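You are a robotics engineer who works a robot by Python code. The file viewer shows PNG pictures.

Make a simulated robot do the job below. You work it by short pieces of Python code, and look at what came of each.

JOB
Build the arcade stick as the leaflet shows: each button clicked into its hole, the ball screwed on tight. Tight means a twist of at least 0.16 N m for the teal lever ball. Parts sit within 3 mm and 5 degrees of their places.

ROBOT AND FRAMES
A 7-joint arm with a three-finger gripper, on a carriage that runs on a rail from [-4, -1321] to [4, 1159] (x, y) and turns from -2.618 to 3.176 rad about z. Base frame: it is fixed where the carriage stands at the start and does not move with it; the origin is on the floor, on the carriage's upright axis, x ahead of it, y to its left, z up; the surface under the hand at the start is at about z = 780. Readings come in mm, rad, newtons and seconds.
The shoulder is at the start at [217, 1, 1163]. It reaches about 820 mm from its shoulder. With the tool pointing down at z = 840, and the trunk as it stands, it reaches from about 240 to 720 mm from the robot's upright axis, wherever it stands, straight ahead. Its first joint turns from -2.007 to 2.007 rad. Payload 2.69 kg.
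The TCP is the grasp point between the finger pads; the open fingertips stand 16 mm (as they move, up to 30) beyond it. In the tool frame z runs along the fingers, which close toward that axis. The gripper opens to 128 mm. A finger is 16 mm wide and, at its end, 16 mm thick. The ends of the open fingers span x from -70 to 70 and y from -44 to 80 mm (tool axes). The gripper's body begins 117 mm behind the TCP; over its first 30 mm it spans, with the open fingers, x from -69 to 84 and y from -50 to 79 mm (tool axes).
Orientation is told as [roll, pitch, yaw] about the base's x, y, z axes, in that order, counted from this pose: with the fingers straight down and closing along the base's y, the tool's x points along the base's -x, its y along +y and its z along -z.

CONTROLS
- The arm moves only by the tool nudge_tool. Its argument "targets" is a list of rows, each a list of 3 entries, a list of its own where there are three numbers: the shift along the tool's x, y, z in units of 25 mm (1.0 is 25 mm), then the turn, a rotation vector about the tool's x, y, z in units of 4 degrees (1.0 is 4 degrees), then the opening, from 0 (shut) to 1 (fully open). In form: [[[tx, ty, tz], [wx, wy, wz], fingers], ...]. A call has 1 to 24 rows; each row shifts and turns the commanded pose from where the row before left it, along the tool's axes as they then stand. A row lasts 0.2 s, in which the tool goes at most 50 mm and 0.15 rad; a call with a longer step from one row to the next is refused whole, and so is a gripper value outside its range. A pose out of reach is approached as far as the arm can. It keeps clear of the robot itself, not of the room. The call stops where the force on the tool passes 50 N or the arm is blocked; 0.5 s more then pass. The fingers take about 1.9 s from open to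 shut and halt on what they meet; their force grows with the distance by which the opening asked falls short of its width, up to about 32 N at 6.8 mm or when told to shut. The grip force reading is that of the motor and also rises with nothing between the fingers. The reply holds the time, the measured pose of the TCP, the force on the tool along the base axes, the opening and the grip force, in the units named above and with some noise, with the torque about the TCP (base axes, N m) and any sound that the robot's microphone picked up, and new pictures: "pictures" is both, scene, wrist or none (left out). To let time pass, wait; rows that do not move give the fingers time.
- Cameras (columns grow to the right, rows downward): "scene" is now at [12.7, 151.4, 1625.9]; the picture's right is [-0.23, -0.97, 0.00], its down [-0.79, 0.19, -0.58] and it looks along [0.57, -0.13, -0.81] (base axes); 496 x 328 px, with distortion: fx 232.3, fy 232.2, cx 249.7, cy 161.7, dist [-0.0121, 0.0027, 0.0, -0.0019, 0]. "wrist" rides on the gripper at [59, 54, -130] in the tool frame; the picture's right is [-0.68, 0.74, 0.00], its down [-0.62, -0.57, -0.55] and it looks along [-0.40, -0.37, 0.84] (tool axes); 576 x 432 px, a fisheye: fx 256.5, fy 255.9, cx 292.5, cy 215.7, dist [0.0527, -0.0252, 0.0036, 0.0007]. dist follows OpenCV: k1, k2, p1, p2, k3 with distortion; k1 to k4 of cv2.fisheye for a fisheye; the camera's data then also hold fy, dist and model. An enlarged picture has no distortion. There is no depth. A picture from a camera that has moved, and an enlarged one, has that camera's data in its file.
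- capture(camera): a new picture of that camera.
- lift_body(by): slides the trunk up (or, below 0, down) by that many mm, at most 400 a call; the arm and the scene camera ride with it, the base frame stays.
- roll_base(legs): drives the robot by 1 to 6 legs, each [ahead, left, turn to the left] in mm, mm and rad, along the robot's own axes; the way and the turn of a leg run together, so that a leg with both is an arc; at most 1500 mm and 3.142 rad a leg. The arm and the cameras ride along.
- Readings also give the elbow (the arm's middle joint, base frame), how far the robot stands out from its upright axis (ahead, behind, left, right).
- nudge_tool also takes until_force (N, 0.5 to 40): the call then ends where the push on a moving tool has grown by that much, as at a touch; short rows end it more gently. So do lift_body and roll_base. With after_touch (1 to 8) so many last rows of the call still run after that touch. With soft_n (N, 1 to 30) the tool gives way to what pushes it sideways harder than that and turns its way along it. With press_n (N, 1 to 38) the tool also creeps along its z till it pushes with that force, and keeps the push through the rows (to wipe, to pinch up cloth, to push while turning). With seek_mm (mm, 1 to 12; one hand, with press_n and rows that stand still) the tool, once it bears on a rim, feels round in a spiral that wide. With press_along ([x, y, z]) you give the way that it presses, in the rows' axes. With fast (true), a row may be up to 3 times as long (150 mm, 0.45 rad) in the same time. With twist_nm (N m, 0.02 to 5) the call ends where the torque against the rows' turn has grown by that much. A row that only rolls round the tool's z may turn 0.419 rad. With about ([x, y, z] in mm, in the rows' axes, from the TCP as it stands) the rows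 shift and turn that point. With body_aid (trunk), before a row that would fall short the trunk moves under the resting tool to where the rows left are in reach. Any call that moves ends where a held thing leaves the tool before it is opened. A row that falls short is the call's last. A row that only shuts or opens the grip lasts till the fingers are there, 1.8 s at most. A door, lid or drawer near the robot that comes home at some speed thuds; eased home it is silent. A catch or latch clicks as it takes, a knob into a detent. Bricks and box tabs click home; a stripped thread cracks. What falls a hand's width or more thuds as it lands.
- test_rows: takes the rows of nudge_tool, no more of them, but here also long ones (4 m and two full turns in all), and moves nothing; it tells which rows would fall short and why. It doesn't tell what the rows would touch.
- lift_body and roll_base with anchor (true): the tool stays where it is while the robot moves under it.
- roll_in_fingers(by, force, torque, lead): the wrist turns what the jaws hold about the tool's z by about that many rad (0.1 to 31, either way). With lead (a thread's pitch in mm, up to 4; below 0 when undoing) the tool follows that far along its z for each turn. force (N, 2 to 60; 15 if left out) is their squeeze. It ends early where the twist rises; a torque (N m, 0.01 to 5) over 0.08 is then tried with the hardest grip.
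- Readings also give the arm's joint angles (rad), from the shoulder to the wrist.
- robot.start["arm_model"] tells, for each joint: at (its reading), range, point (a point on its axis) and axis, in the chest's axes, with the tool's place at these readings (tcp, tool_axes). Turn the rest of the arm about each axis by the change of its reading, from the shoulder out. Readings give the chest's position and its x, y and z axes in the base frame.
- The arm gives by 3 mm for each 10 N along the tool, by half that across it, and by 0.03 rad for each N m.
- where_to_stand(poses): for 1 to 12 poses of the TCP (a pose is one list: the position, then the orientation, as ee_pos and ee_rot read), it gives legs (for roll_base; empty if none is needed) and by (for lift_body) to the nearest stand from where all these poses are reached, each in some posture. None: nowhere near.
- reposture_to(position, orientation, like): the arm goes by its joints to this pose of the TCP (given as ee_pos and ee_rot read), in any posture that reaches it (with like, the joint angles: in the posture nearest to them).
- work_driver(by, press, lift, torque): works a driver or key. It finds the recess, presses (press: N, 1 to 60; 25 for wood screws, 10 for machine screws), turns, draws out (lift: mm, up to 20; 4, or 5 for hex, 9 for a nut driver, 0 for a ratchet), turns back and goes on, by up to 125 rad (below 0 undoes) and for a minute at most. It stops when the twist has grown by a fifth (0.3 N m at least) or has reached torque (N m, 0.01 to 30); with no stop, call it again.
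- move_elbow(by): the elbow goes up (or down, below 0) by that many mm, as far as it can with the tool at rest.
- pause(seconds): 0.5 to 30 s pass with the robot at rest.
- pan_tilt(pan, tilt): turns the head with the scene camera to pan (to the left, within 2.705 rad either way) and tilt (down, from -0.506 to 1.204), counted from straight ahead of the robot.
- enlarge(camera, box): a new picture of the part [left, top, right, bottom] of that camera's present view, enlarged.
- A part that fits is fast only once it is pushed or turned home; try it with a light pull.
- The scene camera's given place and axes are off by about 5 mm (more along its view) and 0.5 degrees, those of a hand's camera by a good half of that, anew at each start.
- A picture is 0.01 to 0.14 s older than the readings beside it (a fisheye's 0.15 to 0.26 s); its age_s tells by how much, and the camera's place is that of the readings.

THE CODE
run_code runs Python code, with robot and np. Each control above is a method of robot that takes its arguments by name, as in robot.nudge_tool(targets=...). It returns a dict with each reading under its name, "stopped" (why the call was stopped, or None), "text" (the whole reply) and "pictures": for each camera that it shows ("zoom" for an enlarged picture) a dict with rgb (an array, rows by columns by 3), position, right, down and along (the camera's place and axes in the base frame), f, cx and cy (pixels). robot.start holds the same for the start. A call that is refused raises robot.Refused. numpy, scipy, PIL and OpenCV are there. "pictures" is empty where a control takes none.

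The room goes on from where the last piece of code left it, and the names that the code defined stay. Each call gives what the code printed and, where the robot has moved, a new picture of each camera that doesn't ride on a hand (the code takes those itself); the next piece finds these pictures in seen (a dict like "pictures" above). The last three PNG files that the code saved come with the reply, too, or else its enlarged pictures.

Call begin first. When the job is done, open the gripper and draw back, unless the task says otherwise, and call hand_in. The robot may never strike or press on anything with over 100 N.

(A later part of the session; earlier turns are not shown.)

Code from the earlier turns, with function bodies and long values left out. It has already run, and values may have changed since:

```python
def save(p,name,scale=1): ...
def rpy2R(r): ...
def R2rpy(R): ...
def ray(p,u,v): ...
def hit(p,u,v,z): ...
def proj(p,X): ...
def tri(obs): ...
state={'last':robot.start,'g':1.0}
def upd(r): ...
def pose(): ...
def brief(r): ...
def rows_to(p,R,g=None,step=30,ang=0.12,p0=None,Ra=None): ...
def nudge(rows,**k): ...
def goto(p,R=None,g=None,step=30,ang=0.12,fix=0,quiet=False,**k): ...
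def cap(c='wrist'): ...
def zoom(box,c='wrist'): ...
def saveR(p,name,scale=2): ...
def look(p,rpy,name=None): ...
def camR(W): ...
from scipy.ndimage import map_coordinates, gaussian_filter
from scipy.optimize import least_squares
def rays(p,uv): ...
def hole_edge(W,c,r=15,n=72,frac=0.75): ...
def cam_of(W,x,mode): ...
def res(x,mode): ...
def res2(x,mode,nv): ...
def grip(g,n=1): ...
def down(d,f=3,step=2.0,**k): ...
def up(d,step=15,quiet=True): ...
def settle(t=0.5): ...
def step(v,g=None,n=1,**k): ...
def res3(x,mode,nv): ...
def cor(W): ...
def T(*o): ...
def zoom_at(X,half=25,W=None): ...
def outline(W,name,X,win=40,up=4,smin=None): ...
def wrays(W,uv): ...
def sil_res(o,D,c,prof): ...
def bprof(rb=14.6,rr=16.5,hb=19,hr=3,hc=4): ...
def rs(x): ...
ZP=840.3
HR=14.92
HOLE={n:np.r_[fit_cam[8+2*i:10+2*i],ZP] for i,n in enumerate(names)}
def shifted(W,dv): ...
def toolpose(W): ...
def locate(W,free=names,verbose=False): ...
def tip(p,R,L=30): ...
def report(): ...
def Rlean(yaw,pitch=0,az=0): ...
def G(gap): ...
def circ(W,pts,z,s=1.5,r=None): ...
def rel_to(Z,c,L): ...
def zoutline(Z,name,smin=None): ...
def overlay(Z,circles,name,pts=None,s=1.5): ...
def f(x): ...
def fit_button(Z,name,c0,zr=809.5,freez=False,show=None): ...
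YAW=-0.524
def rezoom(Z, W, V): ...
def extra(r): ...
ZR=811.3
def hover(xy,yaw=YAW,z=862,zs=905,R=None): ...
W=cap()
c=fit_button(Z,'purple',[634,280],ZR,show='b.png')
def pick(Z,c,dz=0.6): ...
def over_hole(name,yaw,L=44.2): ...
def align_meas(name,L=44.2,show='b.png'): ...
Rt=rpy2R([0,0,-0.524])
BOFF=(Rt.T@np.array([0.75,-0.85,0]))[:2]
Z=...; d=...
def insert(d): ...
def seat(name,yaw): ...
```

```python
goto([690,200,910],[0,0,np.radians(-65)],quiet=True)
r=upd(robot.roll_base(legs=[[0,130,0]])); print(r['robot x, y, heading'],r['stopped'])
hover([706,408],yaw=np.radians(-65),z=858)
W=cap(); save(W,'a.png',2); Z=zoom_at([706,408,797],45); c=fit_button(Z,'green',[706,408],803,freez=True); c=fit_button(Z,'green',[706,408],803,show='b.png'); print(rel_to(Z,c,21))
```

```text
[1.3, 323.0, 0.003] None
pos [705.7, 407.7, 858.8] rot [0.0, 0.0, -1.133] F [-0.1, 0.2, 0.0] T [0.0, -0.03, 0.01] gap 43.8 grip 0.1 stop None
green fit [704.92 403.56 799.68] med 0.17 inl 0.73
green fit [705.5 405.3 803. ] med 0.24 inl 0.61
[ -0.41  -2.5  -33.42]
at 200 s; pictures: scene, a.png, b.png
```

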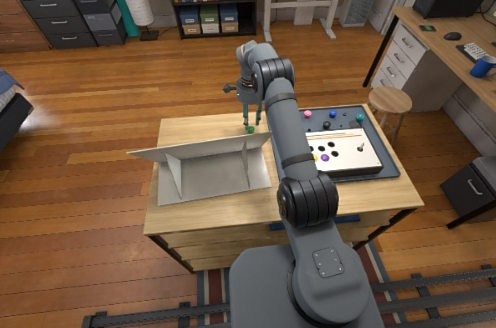

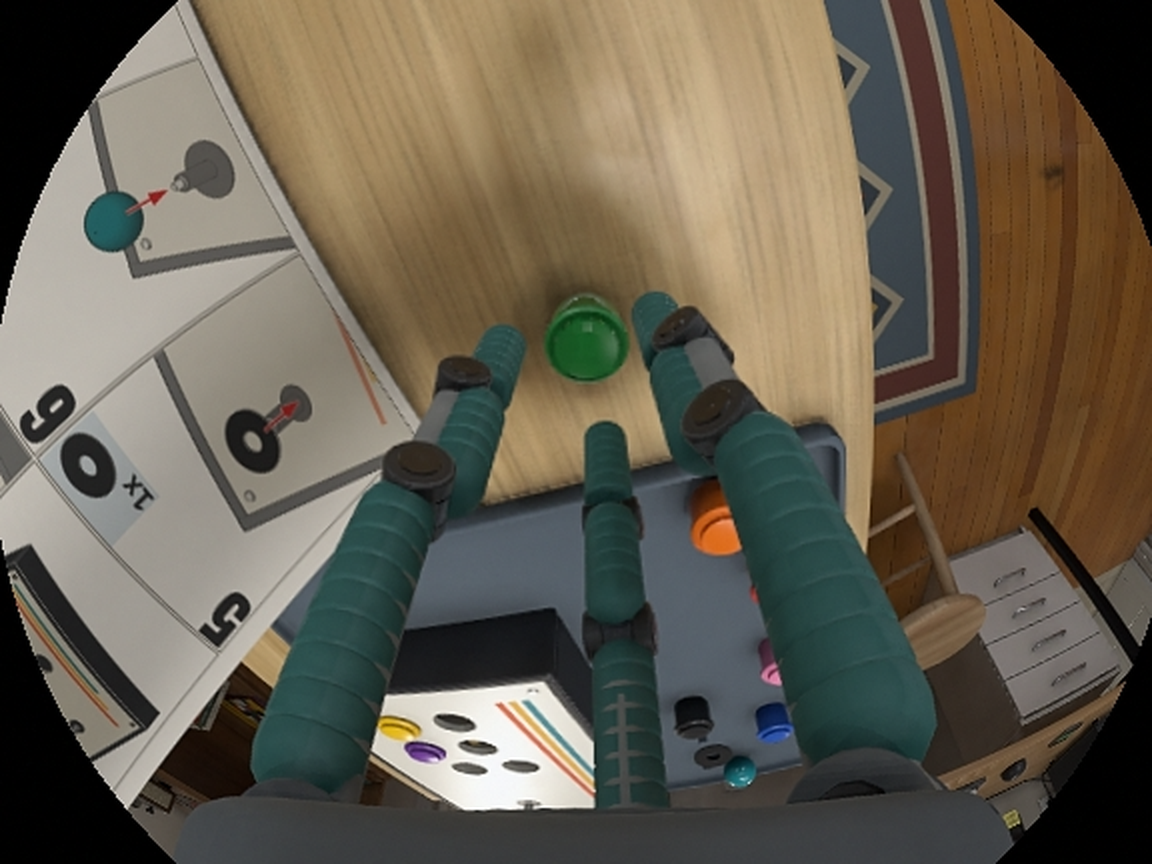

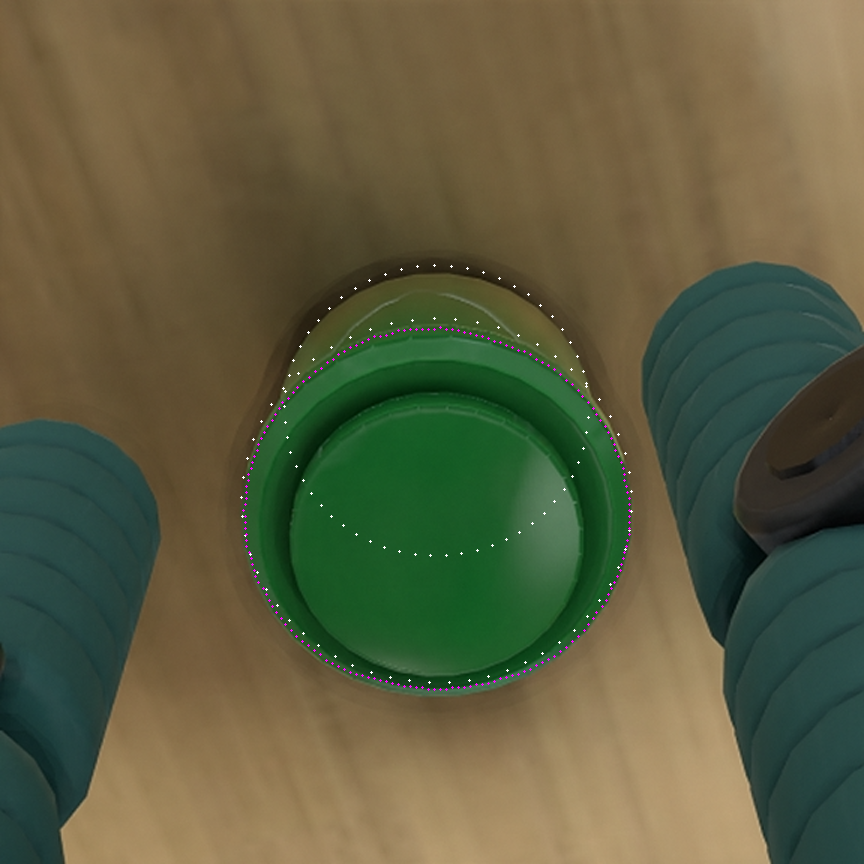

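```python
c=fit_button(Z,'green',[706,408],801.3)+[-0.1,-0.4,0]
if pick(Z,c,dz=0):
    goto([690,330,905],quiet=True)
    r=upd(robot.roll_base(legs=[[0,-135,0]])); print(r['robot x, y, heading'],r['stopped'])
    d,Z=over_hole('green',np.radians(-40),L=state['zgrasp']-779.5)
```

```text
green fit [705.19 404.38 801.3 ] med 0.2 inl 0.69
pos [704.0, 403.4, 822.4] rot [-0.002, 0.002, -1.137] F [0.2, 0.7, -1.0] T [0.01, 0.0, 0.04] gap 43.8 grip 0.1 stop None
pos [704.0, 403.5, 822.7] rot [-0.001, 0.002, -1.137] F [0.8, 0.5, 0.1] T [-0.03, 0.01, -0.03] gap 33.2 grip 24.5 stop None
pos [705.2, 403.2, 905.5] rot [-0.001, 0.002, -1.137] F [0.0, 0.5, -0.1] T [0.01, 0.02, -0.01] gap 33.2 grip 23.7 stop None
[0.6, 182.5, 0.006] None
pos [508.4, 101.9, 887.8] rot [0.0, 0.002, -0.701] F [0.1, -0.4, -0.2] T [0.04, -0.03, 0.0] gap 33.2 grip 23.8 stop None
hole [508.93 102.63 840.3 ] n 29 med 0.05 btn [508.49 100.7  843.95] delta [ 0.44  1.93 -3.65]
at 212 s; pictures: scene, b.png
```

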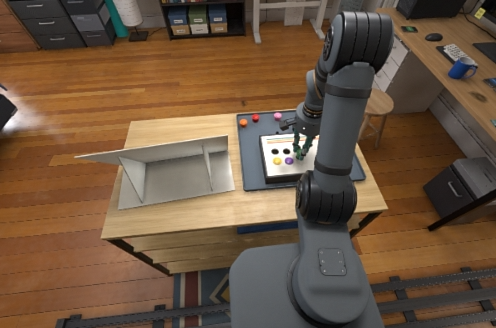

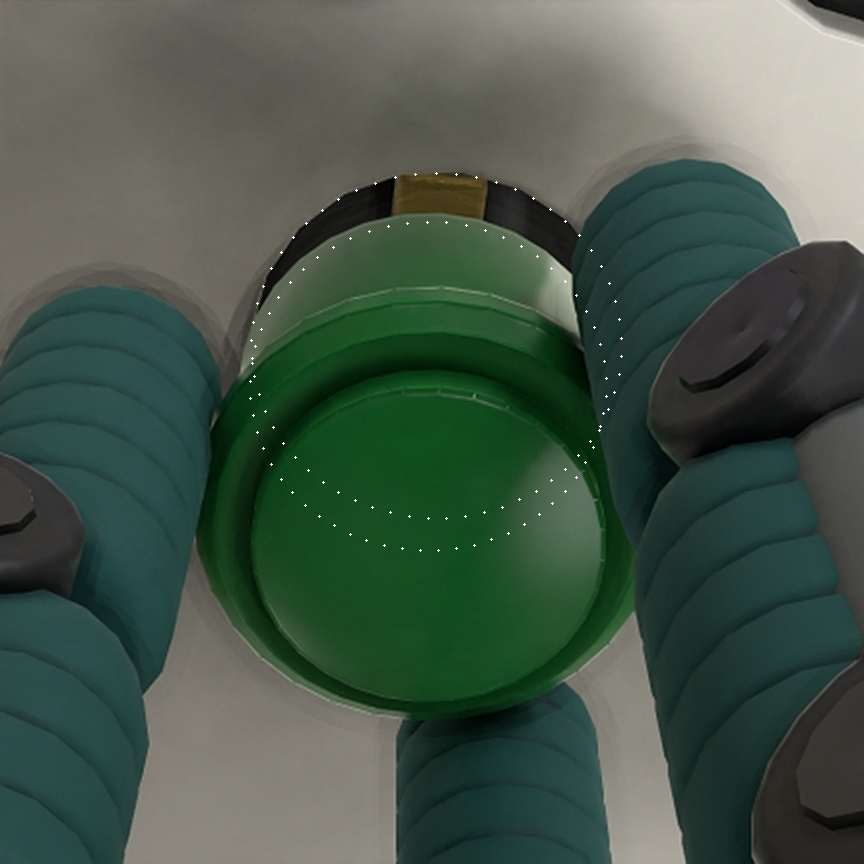

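```python
if insert(np.array([0.45,1.6,0])): seat('green',np.radians(-40))
```

```text
pos [507.3, 101.9, 874.2] rot [-0.002, 0.002, -0.703] F [-0.6, -0.5, -0.7] T [0.0, 0.04, 0.02] gap 32.8 grip 18.8 stop None
pos [507.2, 102.0, 874.5] rot [0.0, 0.001, -0.703] F [-0.5, -0.1, 0.4] T [0.01, 0.02, 0.02] gap 40.2 grip 0.3 stop None
pos [509.0, 103.7, 889.3] rot [0.0, 0.001, -0.703] F [-0.1, 0.3, -0.7] T [0.0, 0.0, 0.0] gap 6.1 grip 0.1 stop None
pos [507.5, 101.9, 874.9] rot [0.001, -0.005, -0.691] F [-0.6, -0.1, 11.5] T [0.02, 0.01, 0.03] gap 6.1 grip 0.1 stop None heard: snap
   >> ['heard: snap']
pressed [507.5, 101.9, 874.8] [-0.54, -0.12, 18.63] 6.1
pos [508.7, 102.8, 906.1] rot [-0.001, 0.0, -0.693] F [0.2, 0.3, -0.7] T [0.0, -0.02, -0.01] gap 44.0 grip 0.1 stop None
at 226 s; pictures: scene, a.png
```

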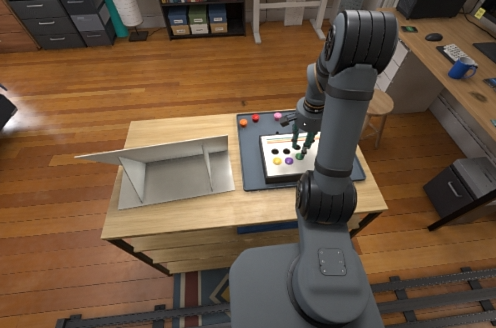

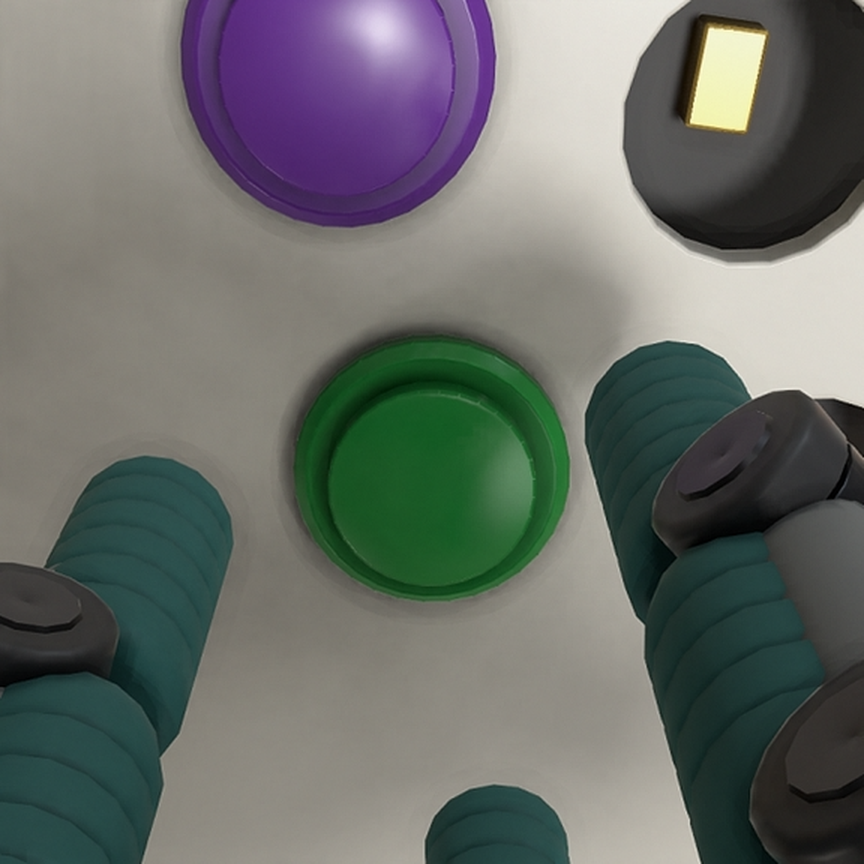

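```python
def hover_lean(c,pitch=-0.17,yaw=-0.524,az=0):
    R=Rlean(yaw,pitch,az); c=np.array(c,float)
    p,_=pose()
    if p[2]<902: goto([p[0],p[1],905],quiet=True)
    goto([690,c[1],905],R,quiet=True)
    r=goto(c-R[:,2]*(21+36),R,fix=1); settle(); return R
hover_lean([768,238,811])
W=cap(); save(W,'a.png',2); Z=zoom_at([768,238,805],45); c=fit_button(Z,'red',[768,238],ZR,show='b.png'); print(rel_to(Z,c,20))
```

```text
pos [758.2, 236.5, 867.3] rot [0.083, -0.149, -0.534] F [0.5, 0.6, -0.7] T [0.0, 0.01, 0.0] gap 44.0 grip 0.0 stop None
red fit [766.12 239.44 811.3 ] med 0.08 inl 0.91
[  4.1    0.39 -37.08]
at 231 s; pictures: scene, a.png, b.png
```

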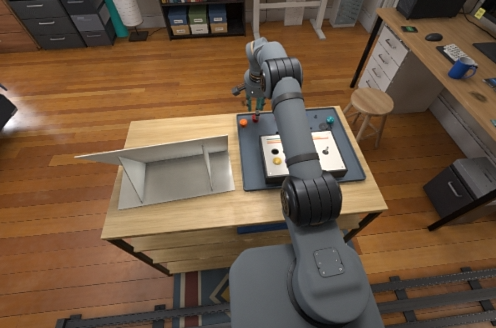

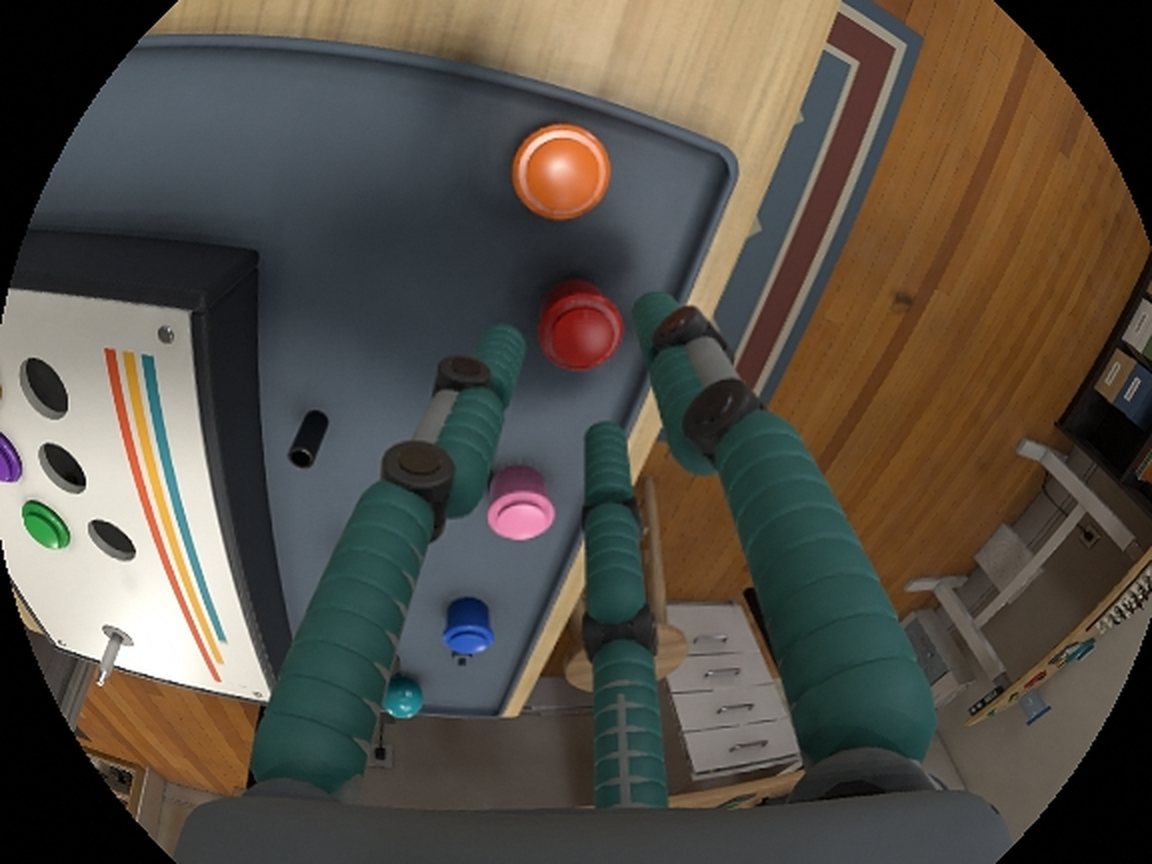

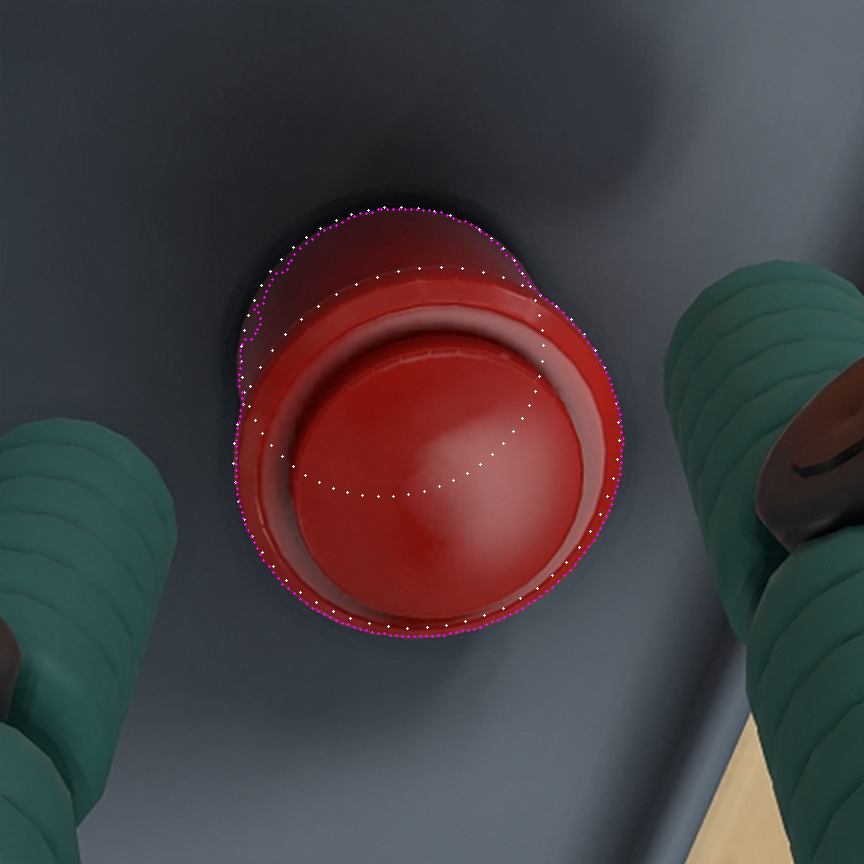

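```python
def relocate(name,Z,c,dest,yaw=-0.524,lift=22):
    d=rel_to(Z,c+[0.5,-0.8,0],19); ax=pose()[1][:,2]; lat=d-ax*(d@ax)
    step(lat); r=step(ax*(d@ax),n=9,until_force=3); brief(r)
    if r['stopped']: return None
    grip(G(29)); r=settle()
    if not 31<r['finger_gap']<34: print('BAD GAP'); return None
    z0=r['ee_pos'][2]; step([0,0,lift],n=3)
    cur=tip(*pose(),19); v=np.r_[np.array(dest)-cur[:2],0]; r=step(v,n=int(np.linalg.norm(v)/15)+1); brief(r)
    step([0,0,z0+7-r['ee_pos'][2]],n=2)
    r=down(12,f=2,step=1.0); brief(r); extra(r)
    grip(G(44)); ax=pose()[1][:,2]; cg=tip(*pose(),19); step(-ax*32,n=3)
    goto([cg[0],cg[1],862],[0,0,yaw],fix=1); settle()
    Z=zoom_at(cg,45); c=fit_button(Z,name,cg,ZR,show='b.png'); return Z,c
Z,c=relocate('red',Z,c,[690,220])
```

```text
pos [763.7, 236.4, 829.6] rot [0.081, -0.148, -0.534] F [0.7, 1.2, -0.5] T [-0.01, 0.01, 0.01] gap 44.0 grip 0.0 stop None
pos [763.6, 236.4, 829.8] rot [0.081, -0.149, -0.534] F [-0.2, 0.8, 0.4] T [0.0, 0.0, -0.01] gap 32.5 grip 12.5 stop None
pos [687.0, 218.6, 851.6] rot [0.083, -0.148, -0.534] F [0.1, 0.6, 0.3] T [0.0, 0.01, -0.02] gap 32.5 grip 11.9 stop None
pos [686.8, 219.0, 828.3] rot [0.081, -0.149, -0.534] F [0.6, -0.3, 0.1] T [0.01, 0.02, -0.01] gap 32.5 grip 11.9 stop stopped in row 8: the force on the tool changed by as much as was asked; the commanded pose now lies on the row's line, as far along as the tool got
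   >> ["stopped in row 8: the force on the tool changed by as much as was asked; the commanded pose now lies on the row's line, as far along as the tool got"]
pos [686.7, 218.9, 828.3] rot [0.081, -0.148, -0.534] F [0.2, 0.4, -0.3] T [-0.01, 0.02, 0.01] gap 43.4 grip 0.0 stop None
pos [690.4, 217.8, 862.2] rot [0.0, -0.003, -0.523] F [-0.1, 0.1, -0.4] T [0.02, 0.01, -0.03] gap 43.4 grip 0.1 stop None
red fit [692.56 218.45 811.3 ] med 0.08 inl 0.94
at 245 s; pictures: scene, b.png
```

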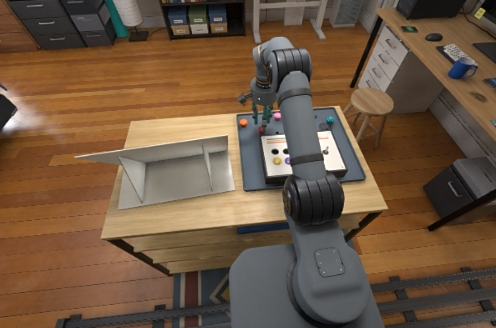

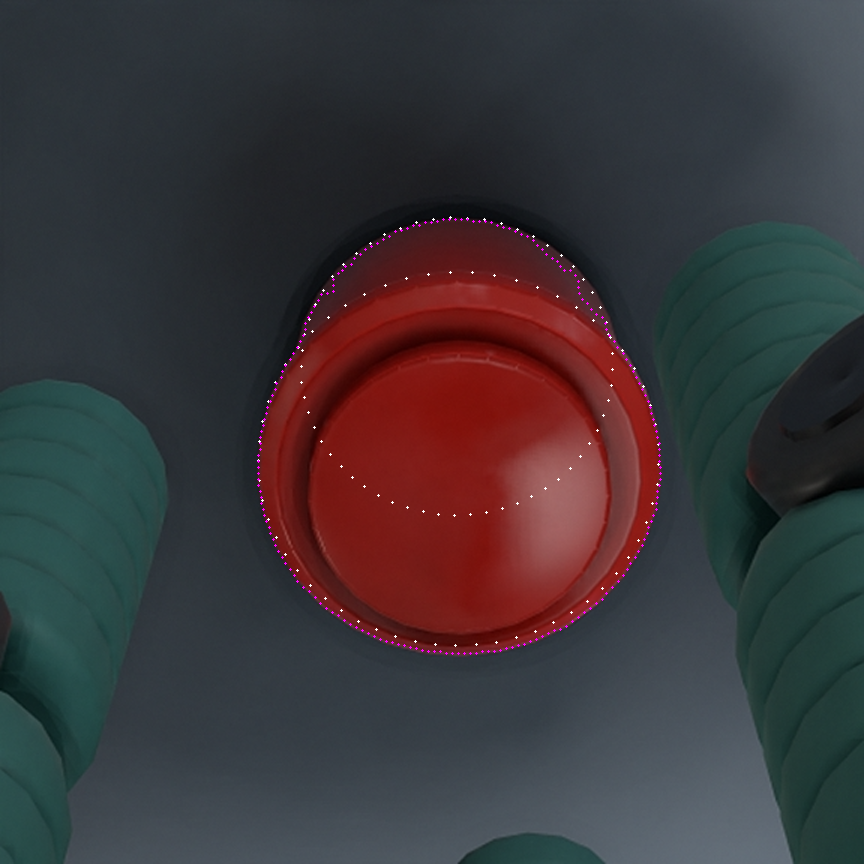

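```python
if pick(Z,c,dz=-0.5): d,Z=over_hole('red',np.radians(-90),L=state['zgrasp']-788)
```

```text
pos [691.5, 219.6, 829.9] rot [-0.002, -0.001, -0.523] F [-0.9, -0.2, 0.6] T [-0.01, 0.01, -0.02] gap 43.4 grip 0.1 stop None
pos [691.4, 219.7, 829.8] rot [0.0, -0.001, -0.523] F [-0.2, -0.1, -1.4] T [0.02, -0.02, 0.01] gap 32.5 grip 19.0 stop None
pos [692.7, 219.4, 906.3] rot [0.0, -0.001, -0.523] F [0.1, -0.8, 0.6] T [0.01, 0.01, 0.01] gap 32.5 grip 18.8 stop None
pos [541.6, 192.7, 884.7] rot [0.004, -0.006, -1.574] F [0.8, -0.3, 0.5] T [0.02, -0.04, 0.0] gap 32.5 grip 18.2 stop None
hole [541.83 193.04 840.3 ] n 25 med 0.44 btn [542.39 193.74 844.65] delta [-0.56 -0.7  -4.35]
at 254 s; pictures: scene, b.png
```

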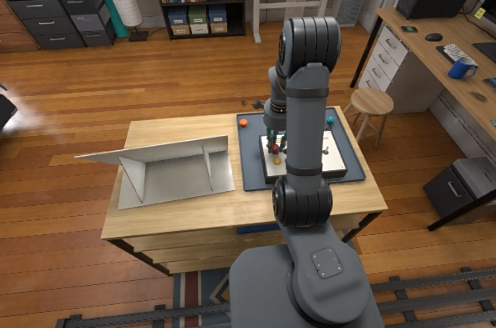

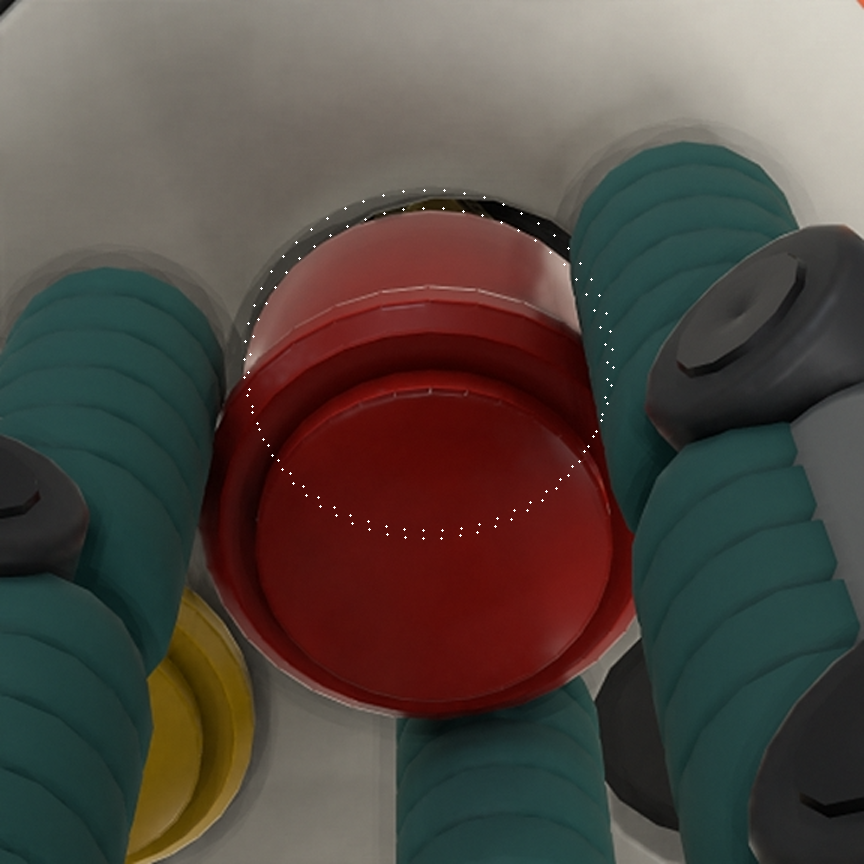

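```python
hc,e=circ(Z,[(370,217),(400,206),(450,199),(500,202),(545,218),(568,233)],ZP,r=HR); p,R=toolpose(Z); b=p+R@np.array([*BOFF,42]); print(hc,e,hc-b)
dd=hc-b; step([dd[0],dd[1],0]); settle(); d,Z=align_meas('red',42)
```

```text
Traceback (most recent call last):
  File "code50", line 2, in <module>
    hc,e=circ(Z,[(370,217),(400,206),(450,199),(500,202),(545,218),(568,233)],ZP,r=HR); p,R=toolpose(Z); b=p+R@np.array([*BOFF,42]); print(hc,e,hc-b)
                                                                                                                                                ~~^~
ValueError: operands could not be broadcast together with shapes (4,) (3,)
at 254 s; pictures: none, as the robot has not moved
```

```python
dd=hc[:3]-b; print(hc,e,dd); step([dd[0],dd[1],0]); settle(); d,Z=align_meas('red',42)
```

```text
[542.91 191.08 840.3   14.92] 0.09 [ 0.52 -2.66 -4.25]
hole [542.97 190.42 840.3 ] n 28 med 0.04 btn [543.23 189.95 844.65] delta [-0.26  0.47 -4.35]
at 255 s; pictures: scene, b.png
```

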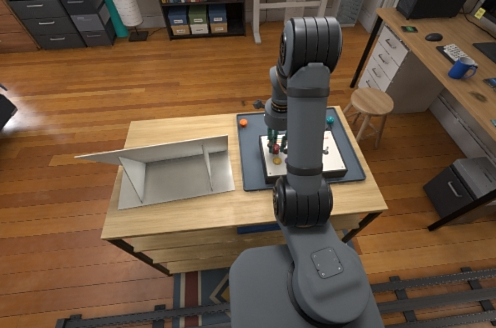

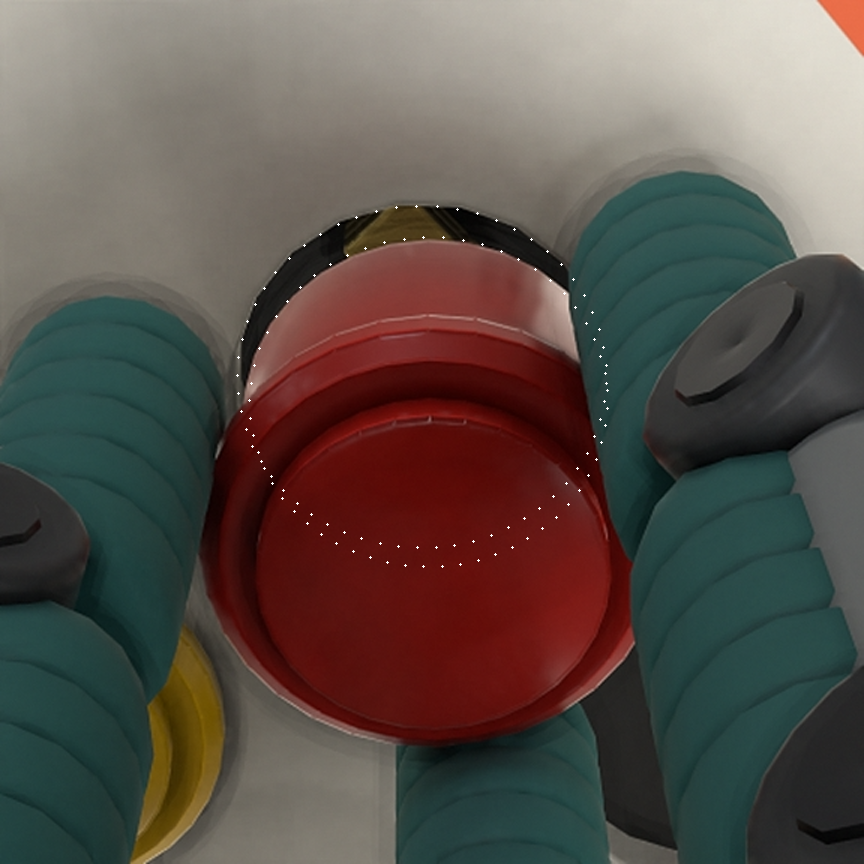

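```python
if insert(np.array([-0.3,0.7,0])): seat('red',np.radians(-90))
```

```text
pos [542.8, 190.8, 872.0] rot [0.001, -0.007, -1.574] F [0.2, 0.5, -0.1] T [0.0, 0.0, -0.06] gap 32.5 grip 18.6 stop None
pos [542.7, 190.8, 872.0] rot [0.001, -0.007, -1.574] F [0.3, -0.3, 0.3] T [0.03, 0.02, 0.0] gap 39.8 grip 0.0 stop None
pos [542.6, 190.3, 890.8] rot [0.003, -0.007, -1.574] F [0.6, -0.9, -0.2] T [-0.01, 0.0, 0.01] gap 7.0 grip 0.2 stop None
pos [542.2, 190.0, 875.1] rot [0.0, 0.003, -1.567] F [-0.7, 1.1, 12.8] T [0.0, -0.02, 0.0] gap 7.0 grip 0.1 stop None heard: snap
   >> ['heard: snap']
pressed [542.2, 190.0, 875.1] [-1.04, 0.02, 15.48] 7.0
pos [541.2, 190.8, 904.0] rot [-0.003, 0.002, -1.567] F [0.5, -0.1, 0.5] T [0.01, -0.02, 0.02] gap 43.9 grip 0.1 stop None
at 268 s; pictures: scene, a.png
```

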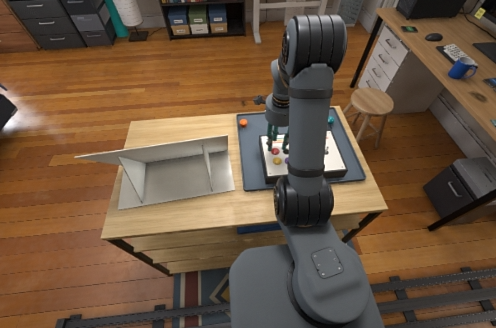

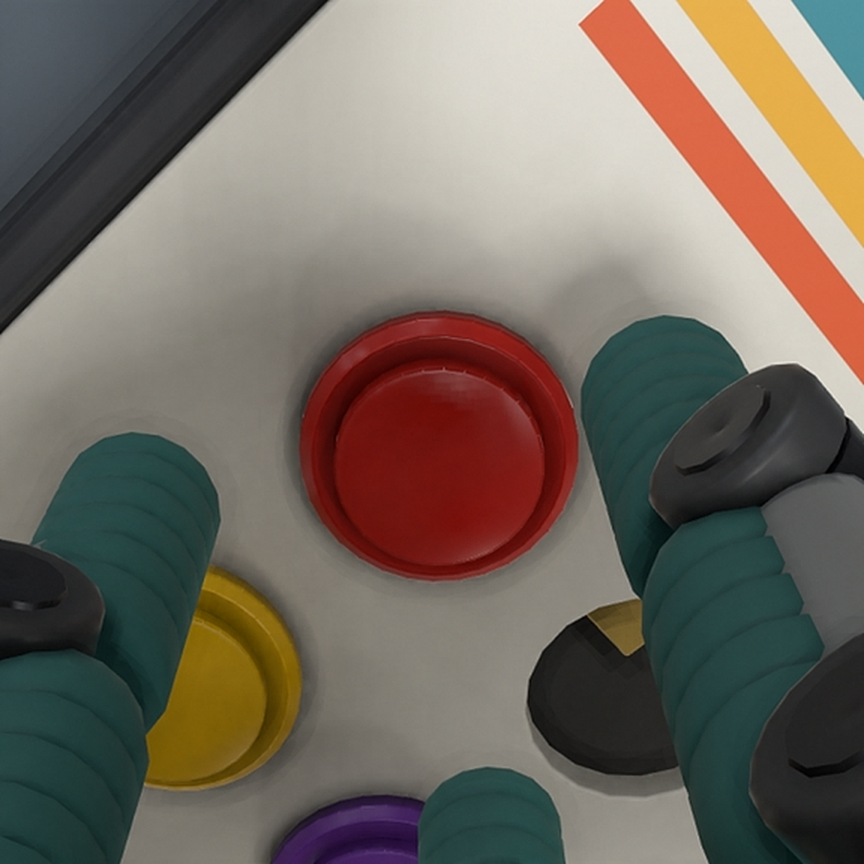

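```python
goto([600,190,912],[0,0,-0.524],quiet=True)
r=upd(robot.roll_base(legs=[[0,-70,0]])); print(r['robot x, y, heading'],r['stopped'])
hover_lean([758,21,811])
W=cap(); save(W,'a.png',2); Z=zoom_at([758,21,805],45); c=fit_button(Z,'blue',[758,21],ZR,show='b.png'); print(rel_to(Z,c,20))
```

```text
[1.8, 111.0, 0.007] None
pos [749.1, 19.1, 867.9] rot [0.094, -0.148, -0.53] F [0.8, 0.3, 0.0] T [0.01, 0.0, 0.04] gap 43.9 grip 0.0 stop None
blue fit [756.86  21.88 811.3 ] med 0.17 inl 0.82
[  3.02  -0.01 -37.24]
at 275 s; pictures: scene, a.png, b.png
```

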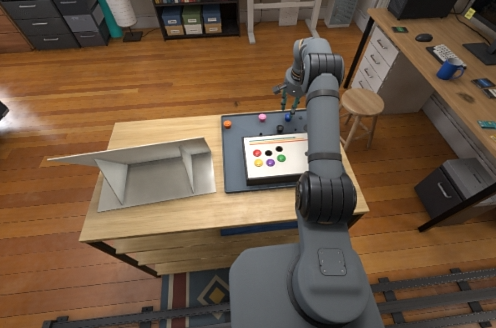

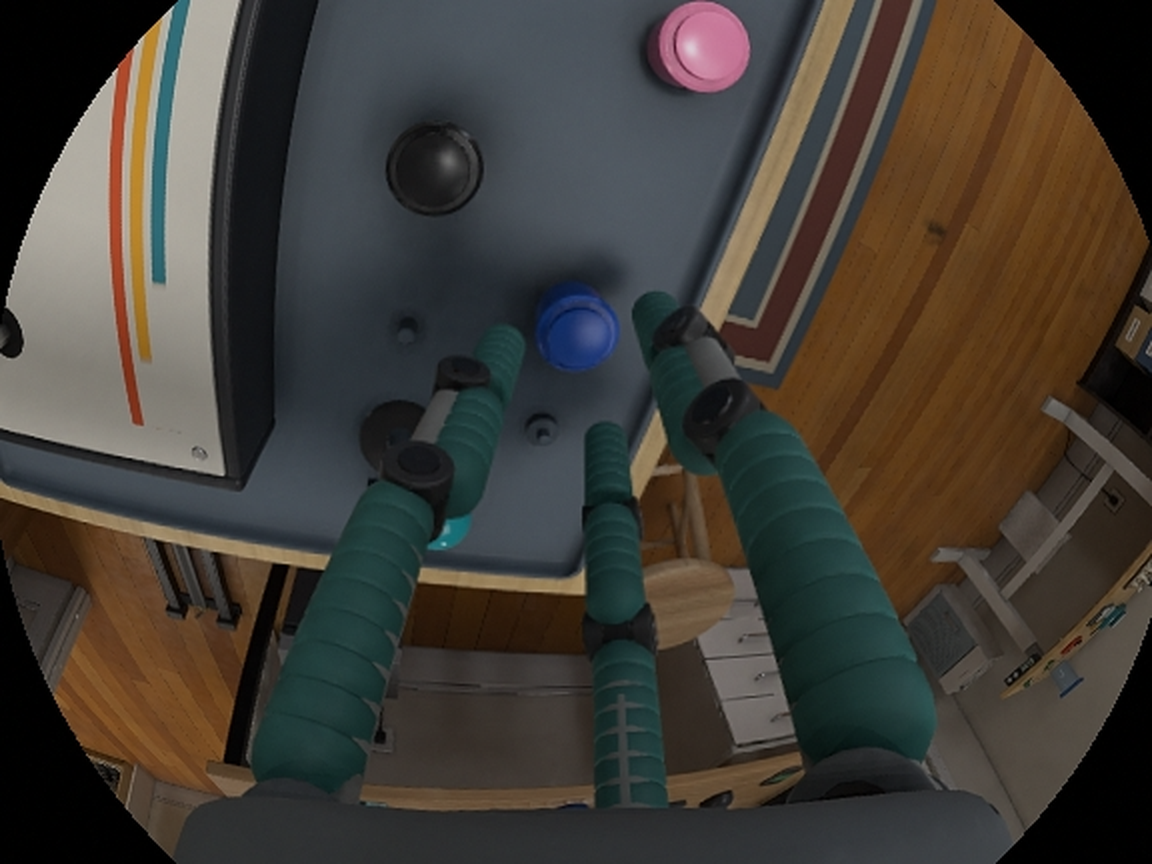

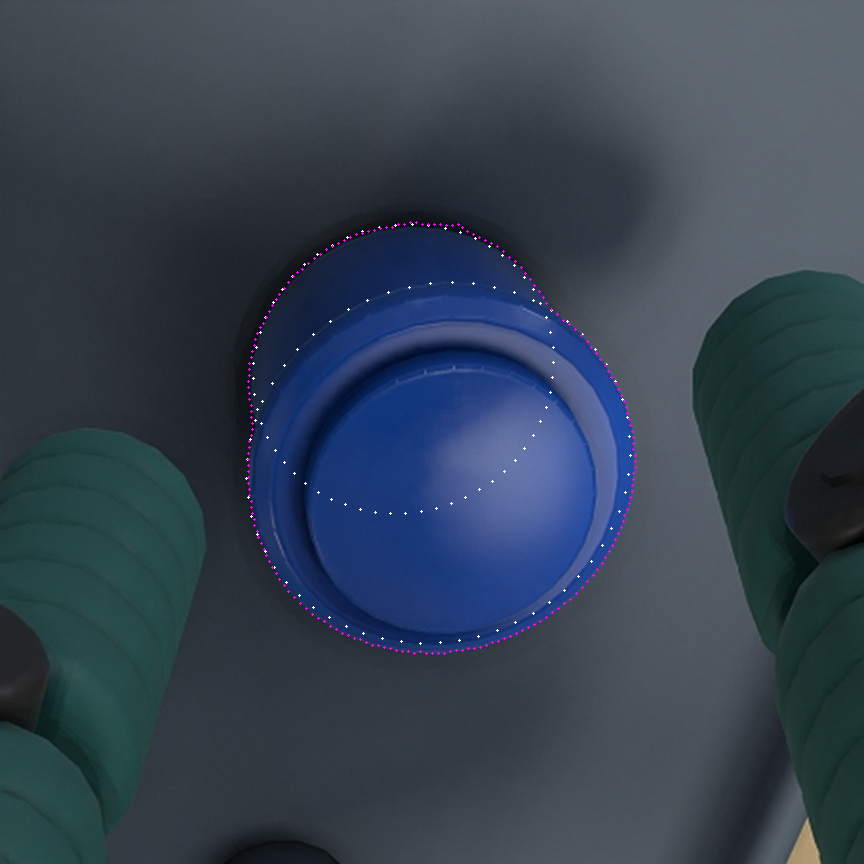

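```python
Z,c=relocate('blue',Z,c,[690,225],lift=50)
```

```text
pos [755.3, 20.0, 829.6] rot [0.093, -0.148, -0.534] F [1.0, -0.7, -0.7] T [0.01, 0.0, 0.01] gap 43.9 grip 0.1 stop None
pos [755.1, 19.9, 829.7] rot [0.094, -0.148, -0.529] F [-1.0, -1.3, 0.1] T [0.0, -0.03, 0.03] gap 32.5 grip 12.3 stop None
pos [687.6, 226.6, 877.2] rot [0.094, -0.148, -0.53] F [0.6, 0.1, -0.3] T [-0.02, -0.02, 0.04] gap 32.1 grip 10.9 stop None
pos [685.5, 224.7, 829.8] rot [0.094, -0.148, -0.53] F [0.2, 0.1, 0.7] T [0.01, 0.01, -0.01] gap 32.4 grip 11.8 stop stopped in row 11: the force on the tool changed by as much as was asked; the commanded pose now lies on the row's line, as far along as the tool got
   >> ["stopped in row 11: the force on the tool changed by as much as was asked; the commanded pose now lies on the row's line, as far along as the tool got"]
pos [685.5, 224.7, 829.7] rot [0.094, -0.148, -0.53] F [0.1, -0.7, -0.4] T [-0.02, 0.01, -0.03] gap 43.5 grip 0.1 stop None
pos [688.2, 223.5, 861.5] rot [-0.001, -0.001, -0.523] F [0.5, -0.4, 0.1] T [-0.04, -0.01, -0.04] gap 43.5 grip 0.0 stop None
blue fit [693.26 225.44 811.3 ] med 0.24 inl 0.79
at 291 s; pictures: scene, b.png
```

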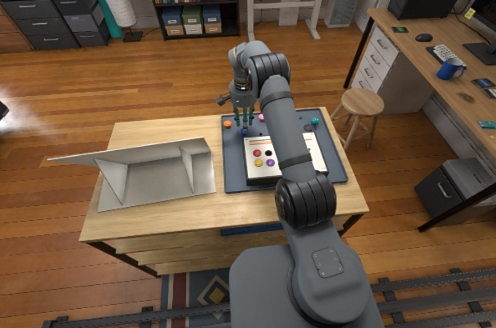

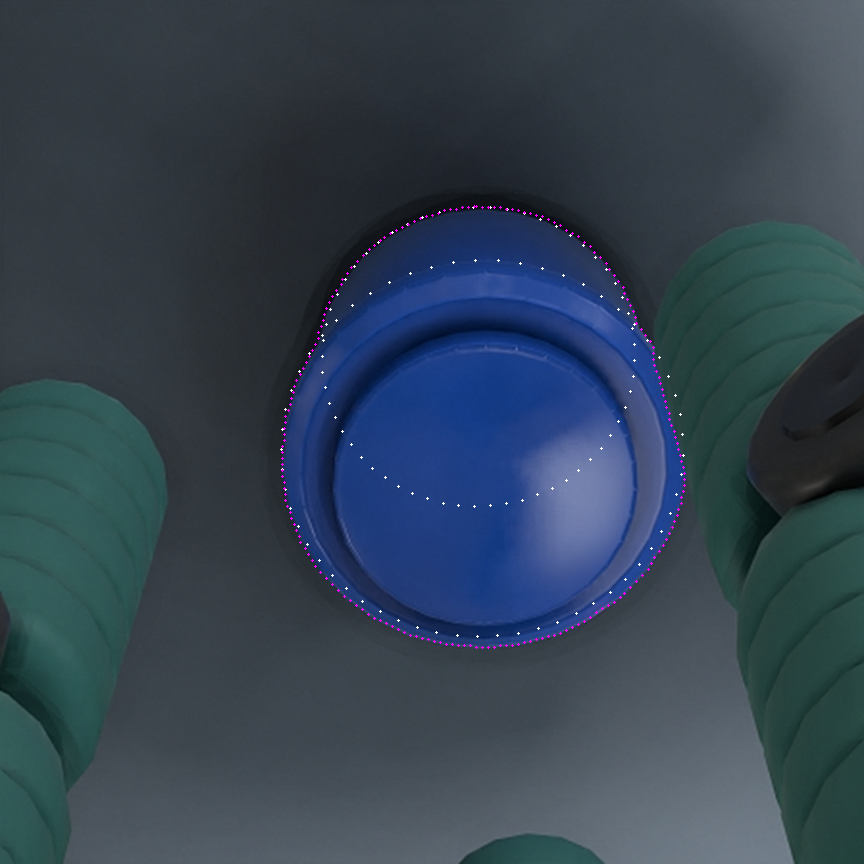

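```python
if pick(Z,c,dz=0.3): d,Z=over_hole('blue',np.radians(-74),L=state['zgrasp']-788)
```

```text
pos [691.9, 224.3, 833.2] rot [-0.001, -0.001, -0.523] F [0.2, -0.5, 0.4] T [-0.01, 0.01, 0.0] gap 43.5 grip 0.0 stop None
pos [691.8, 224.3, 833.3] rot [-0.001, -0.001, -0.523] F [-0.2, -0.3, 1.2] T [-0.01, 0.01, -0.01] gap 32.7 grip 20.8 stop None
pos [693.4, 225.5, 905.0] rot [-0.001, -0.001, -0.523] F [0.8, -0.4, 0.2] T [-0.01, 0.03, 0.0] gap 32.7 grip 21.3 stop None
pos [538.1, 146.0, 890.7] rot [-0.003, -0.004, -1.287] F [0.5, -0.2, -0.2] T [0.02, -0.01, 0.03] gap 32.7 grip 21.0 stop None
hole [538.77 145.71 840.3 ] n 29 med 0.04 btn [538.58 146.17 845.35] delta [ 0.19 -0.47 -5.05]
at 300 s; pictures: scene, b.png
```

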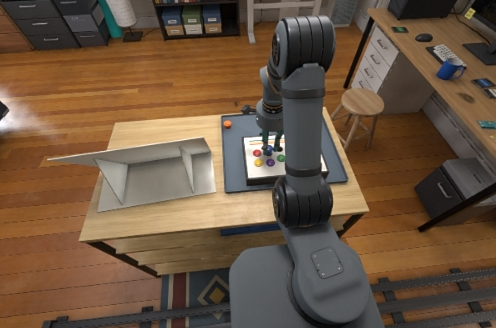

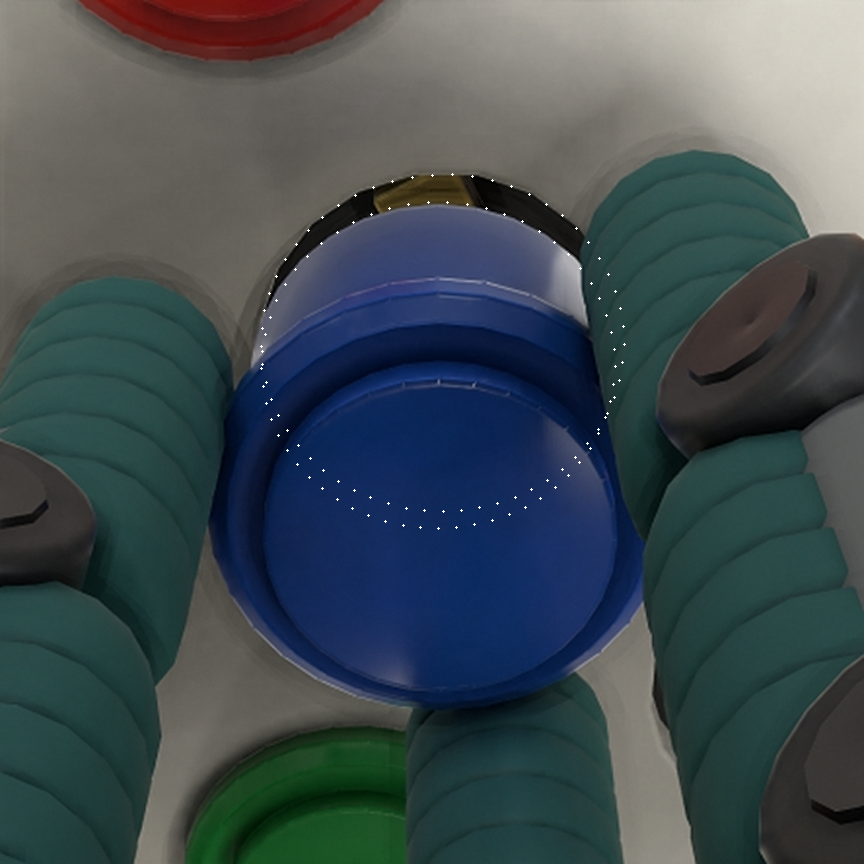

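```python
if insert(d*[1,1,0]+[0.2,0,0]):
    seat('blue',np.radians(-74))
    goto([600,150,912],[0,0,-0.524],quiet=True)
    r=upd(robot.roll_base(legs=[[0,110,0]])); print(r['robot x, y, heading'],r['stopped'])
    hover_lean([742,297,811],pitch=-0.12)
    W=cap(); save(W,'c.png',2); Z=zoom_at([742,297,805],45); c=fit_button(Z,'orange',[742,297],ZR,show='b.png'); print(rel_to(Z,c,20))
```

```text
pos [539.4, 146.6, 872.0] rot [-0.003, -0.004, -1.287] F [0.7, 0.2, -0.1] T [0.0, -0.01, -0.01] gap 32.7 grip 21.1 stop None
pos [539.3, 146.6, 872.0] rot [-0.003, -0.004, -1.287] F [-0.1, -0.2, -0.3] T [0.0, 0.01, -0.03] gap 39.9 grip 0.5 stop None
pos [540.7, 146.1, 890.3] rot [-0.002, -0.002, -1.286] F [0.2, -0.3, 0.8] T [0.02, -0.02, 0.01] gap 7.6 grip 0.1 stop None
pos [535.4, 146.8, 875.5] rot [0.005, 0.002, -1.296] F [-0.2, -2.2, 9.9] T [0.0, -0.01, -0.01] gap 7.6 grip 0.1 stop None heard: snap
   >> ['heard: snap']
pressed [535.3, 146.9, 875.4] [-1.07, -1.59, 17.62] 7.6
pos [538.1, 147.1, 905.3] rot [0.007, 0.003, -1.295] F [0.9, 0.0, -0.2] T [0.01, 0.0, -0.05] gap 43.5 grip 0.0 stop None
[4.4, 221.8, -0.001] None
pos [734.6, 296.8, 868.1] rot [0.062, -0.107, -0.529] F [-0.4, -0.9, 0.3] T [-0.01, 0.01, -0.01] gap 43.5 grip 0.0 stop None
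orange fit [741.1  296.42 811.3 ] med 0.09 inl 0.83
[  4.37  -1.2  -35.95]
at 322 s; pictures: scene, a.png, c.png, b.png
```

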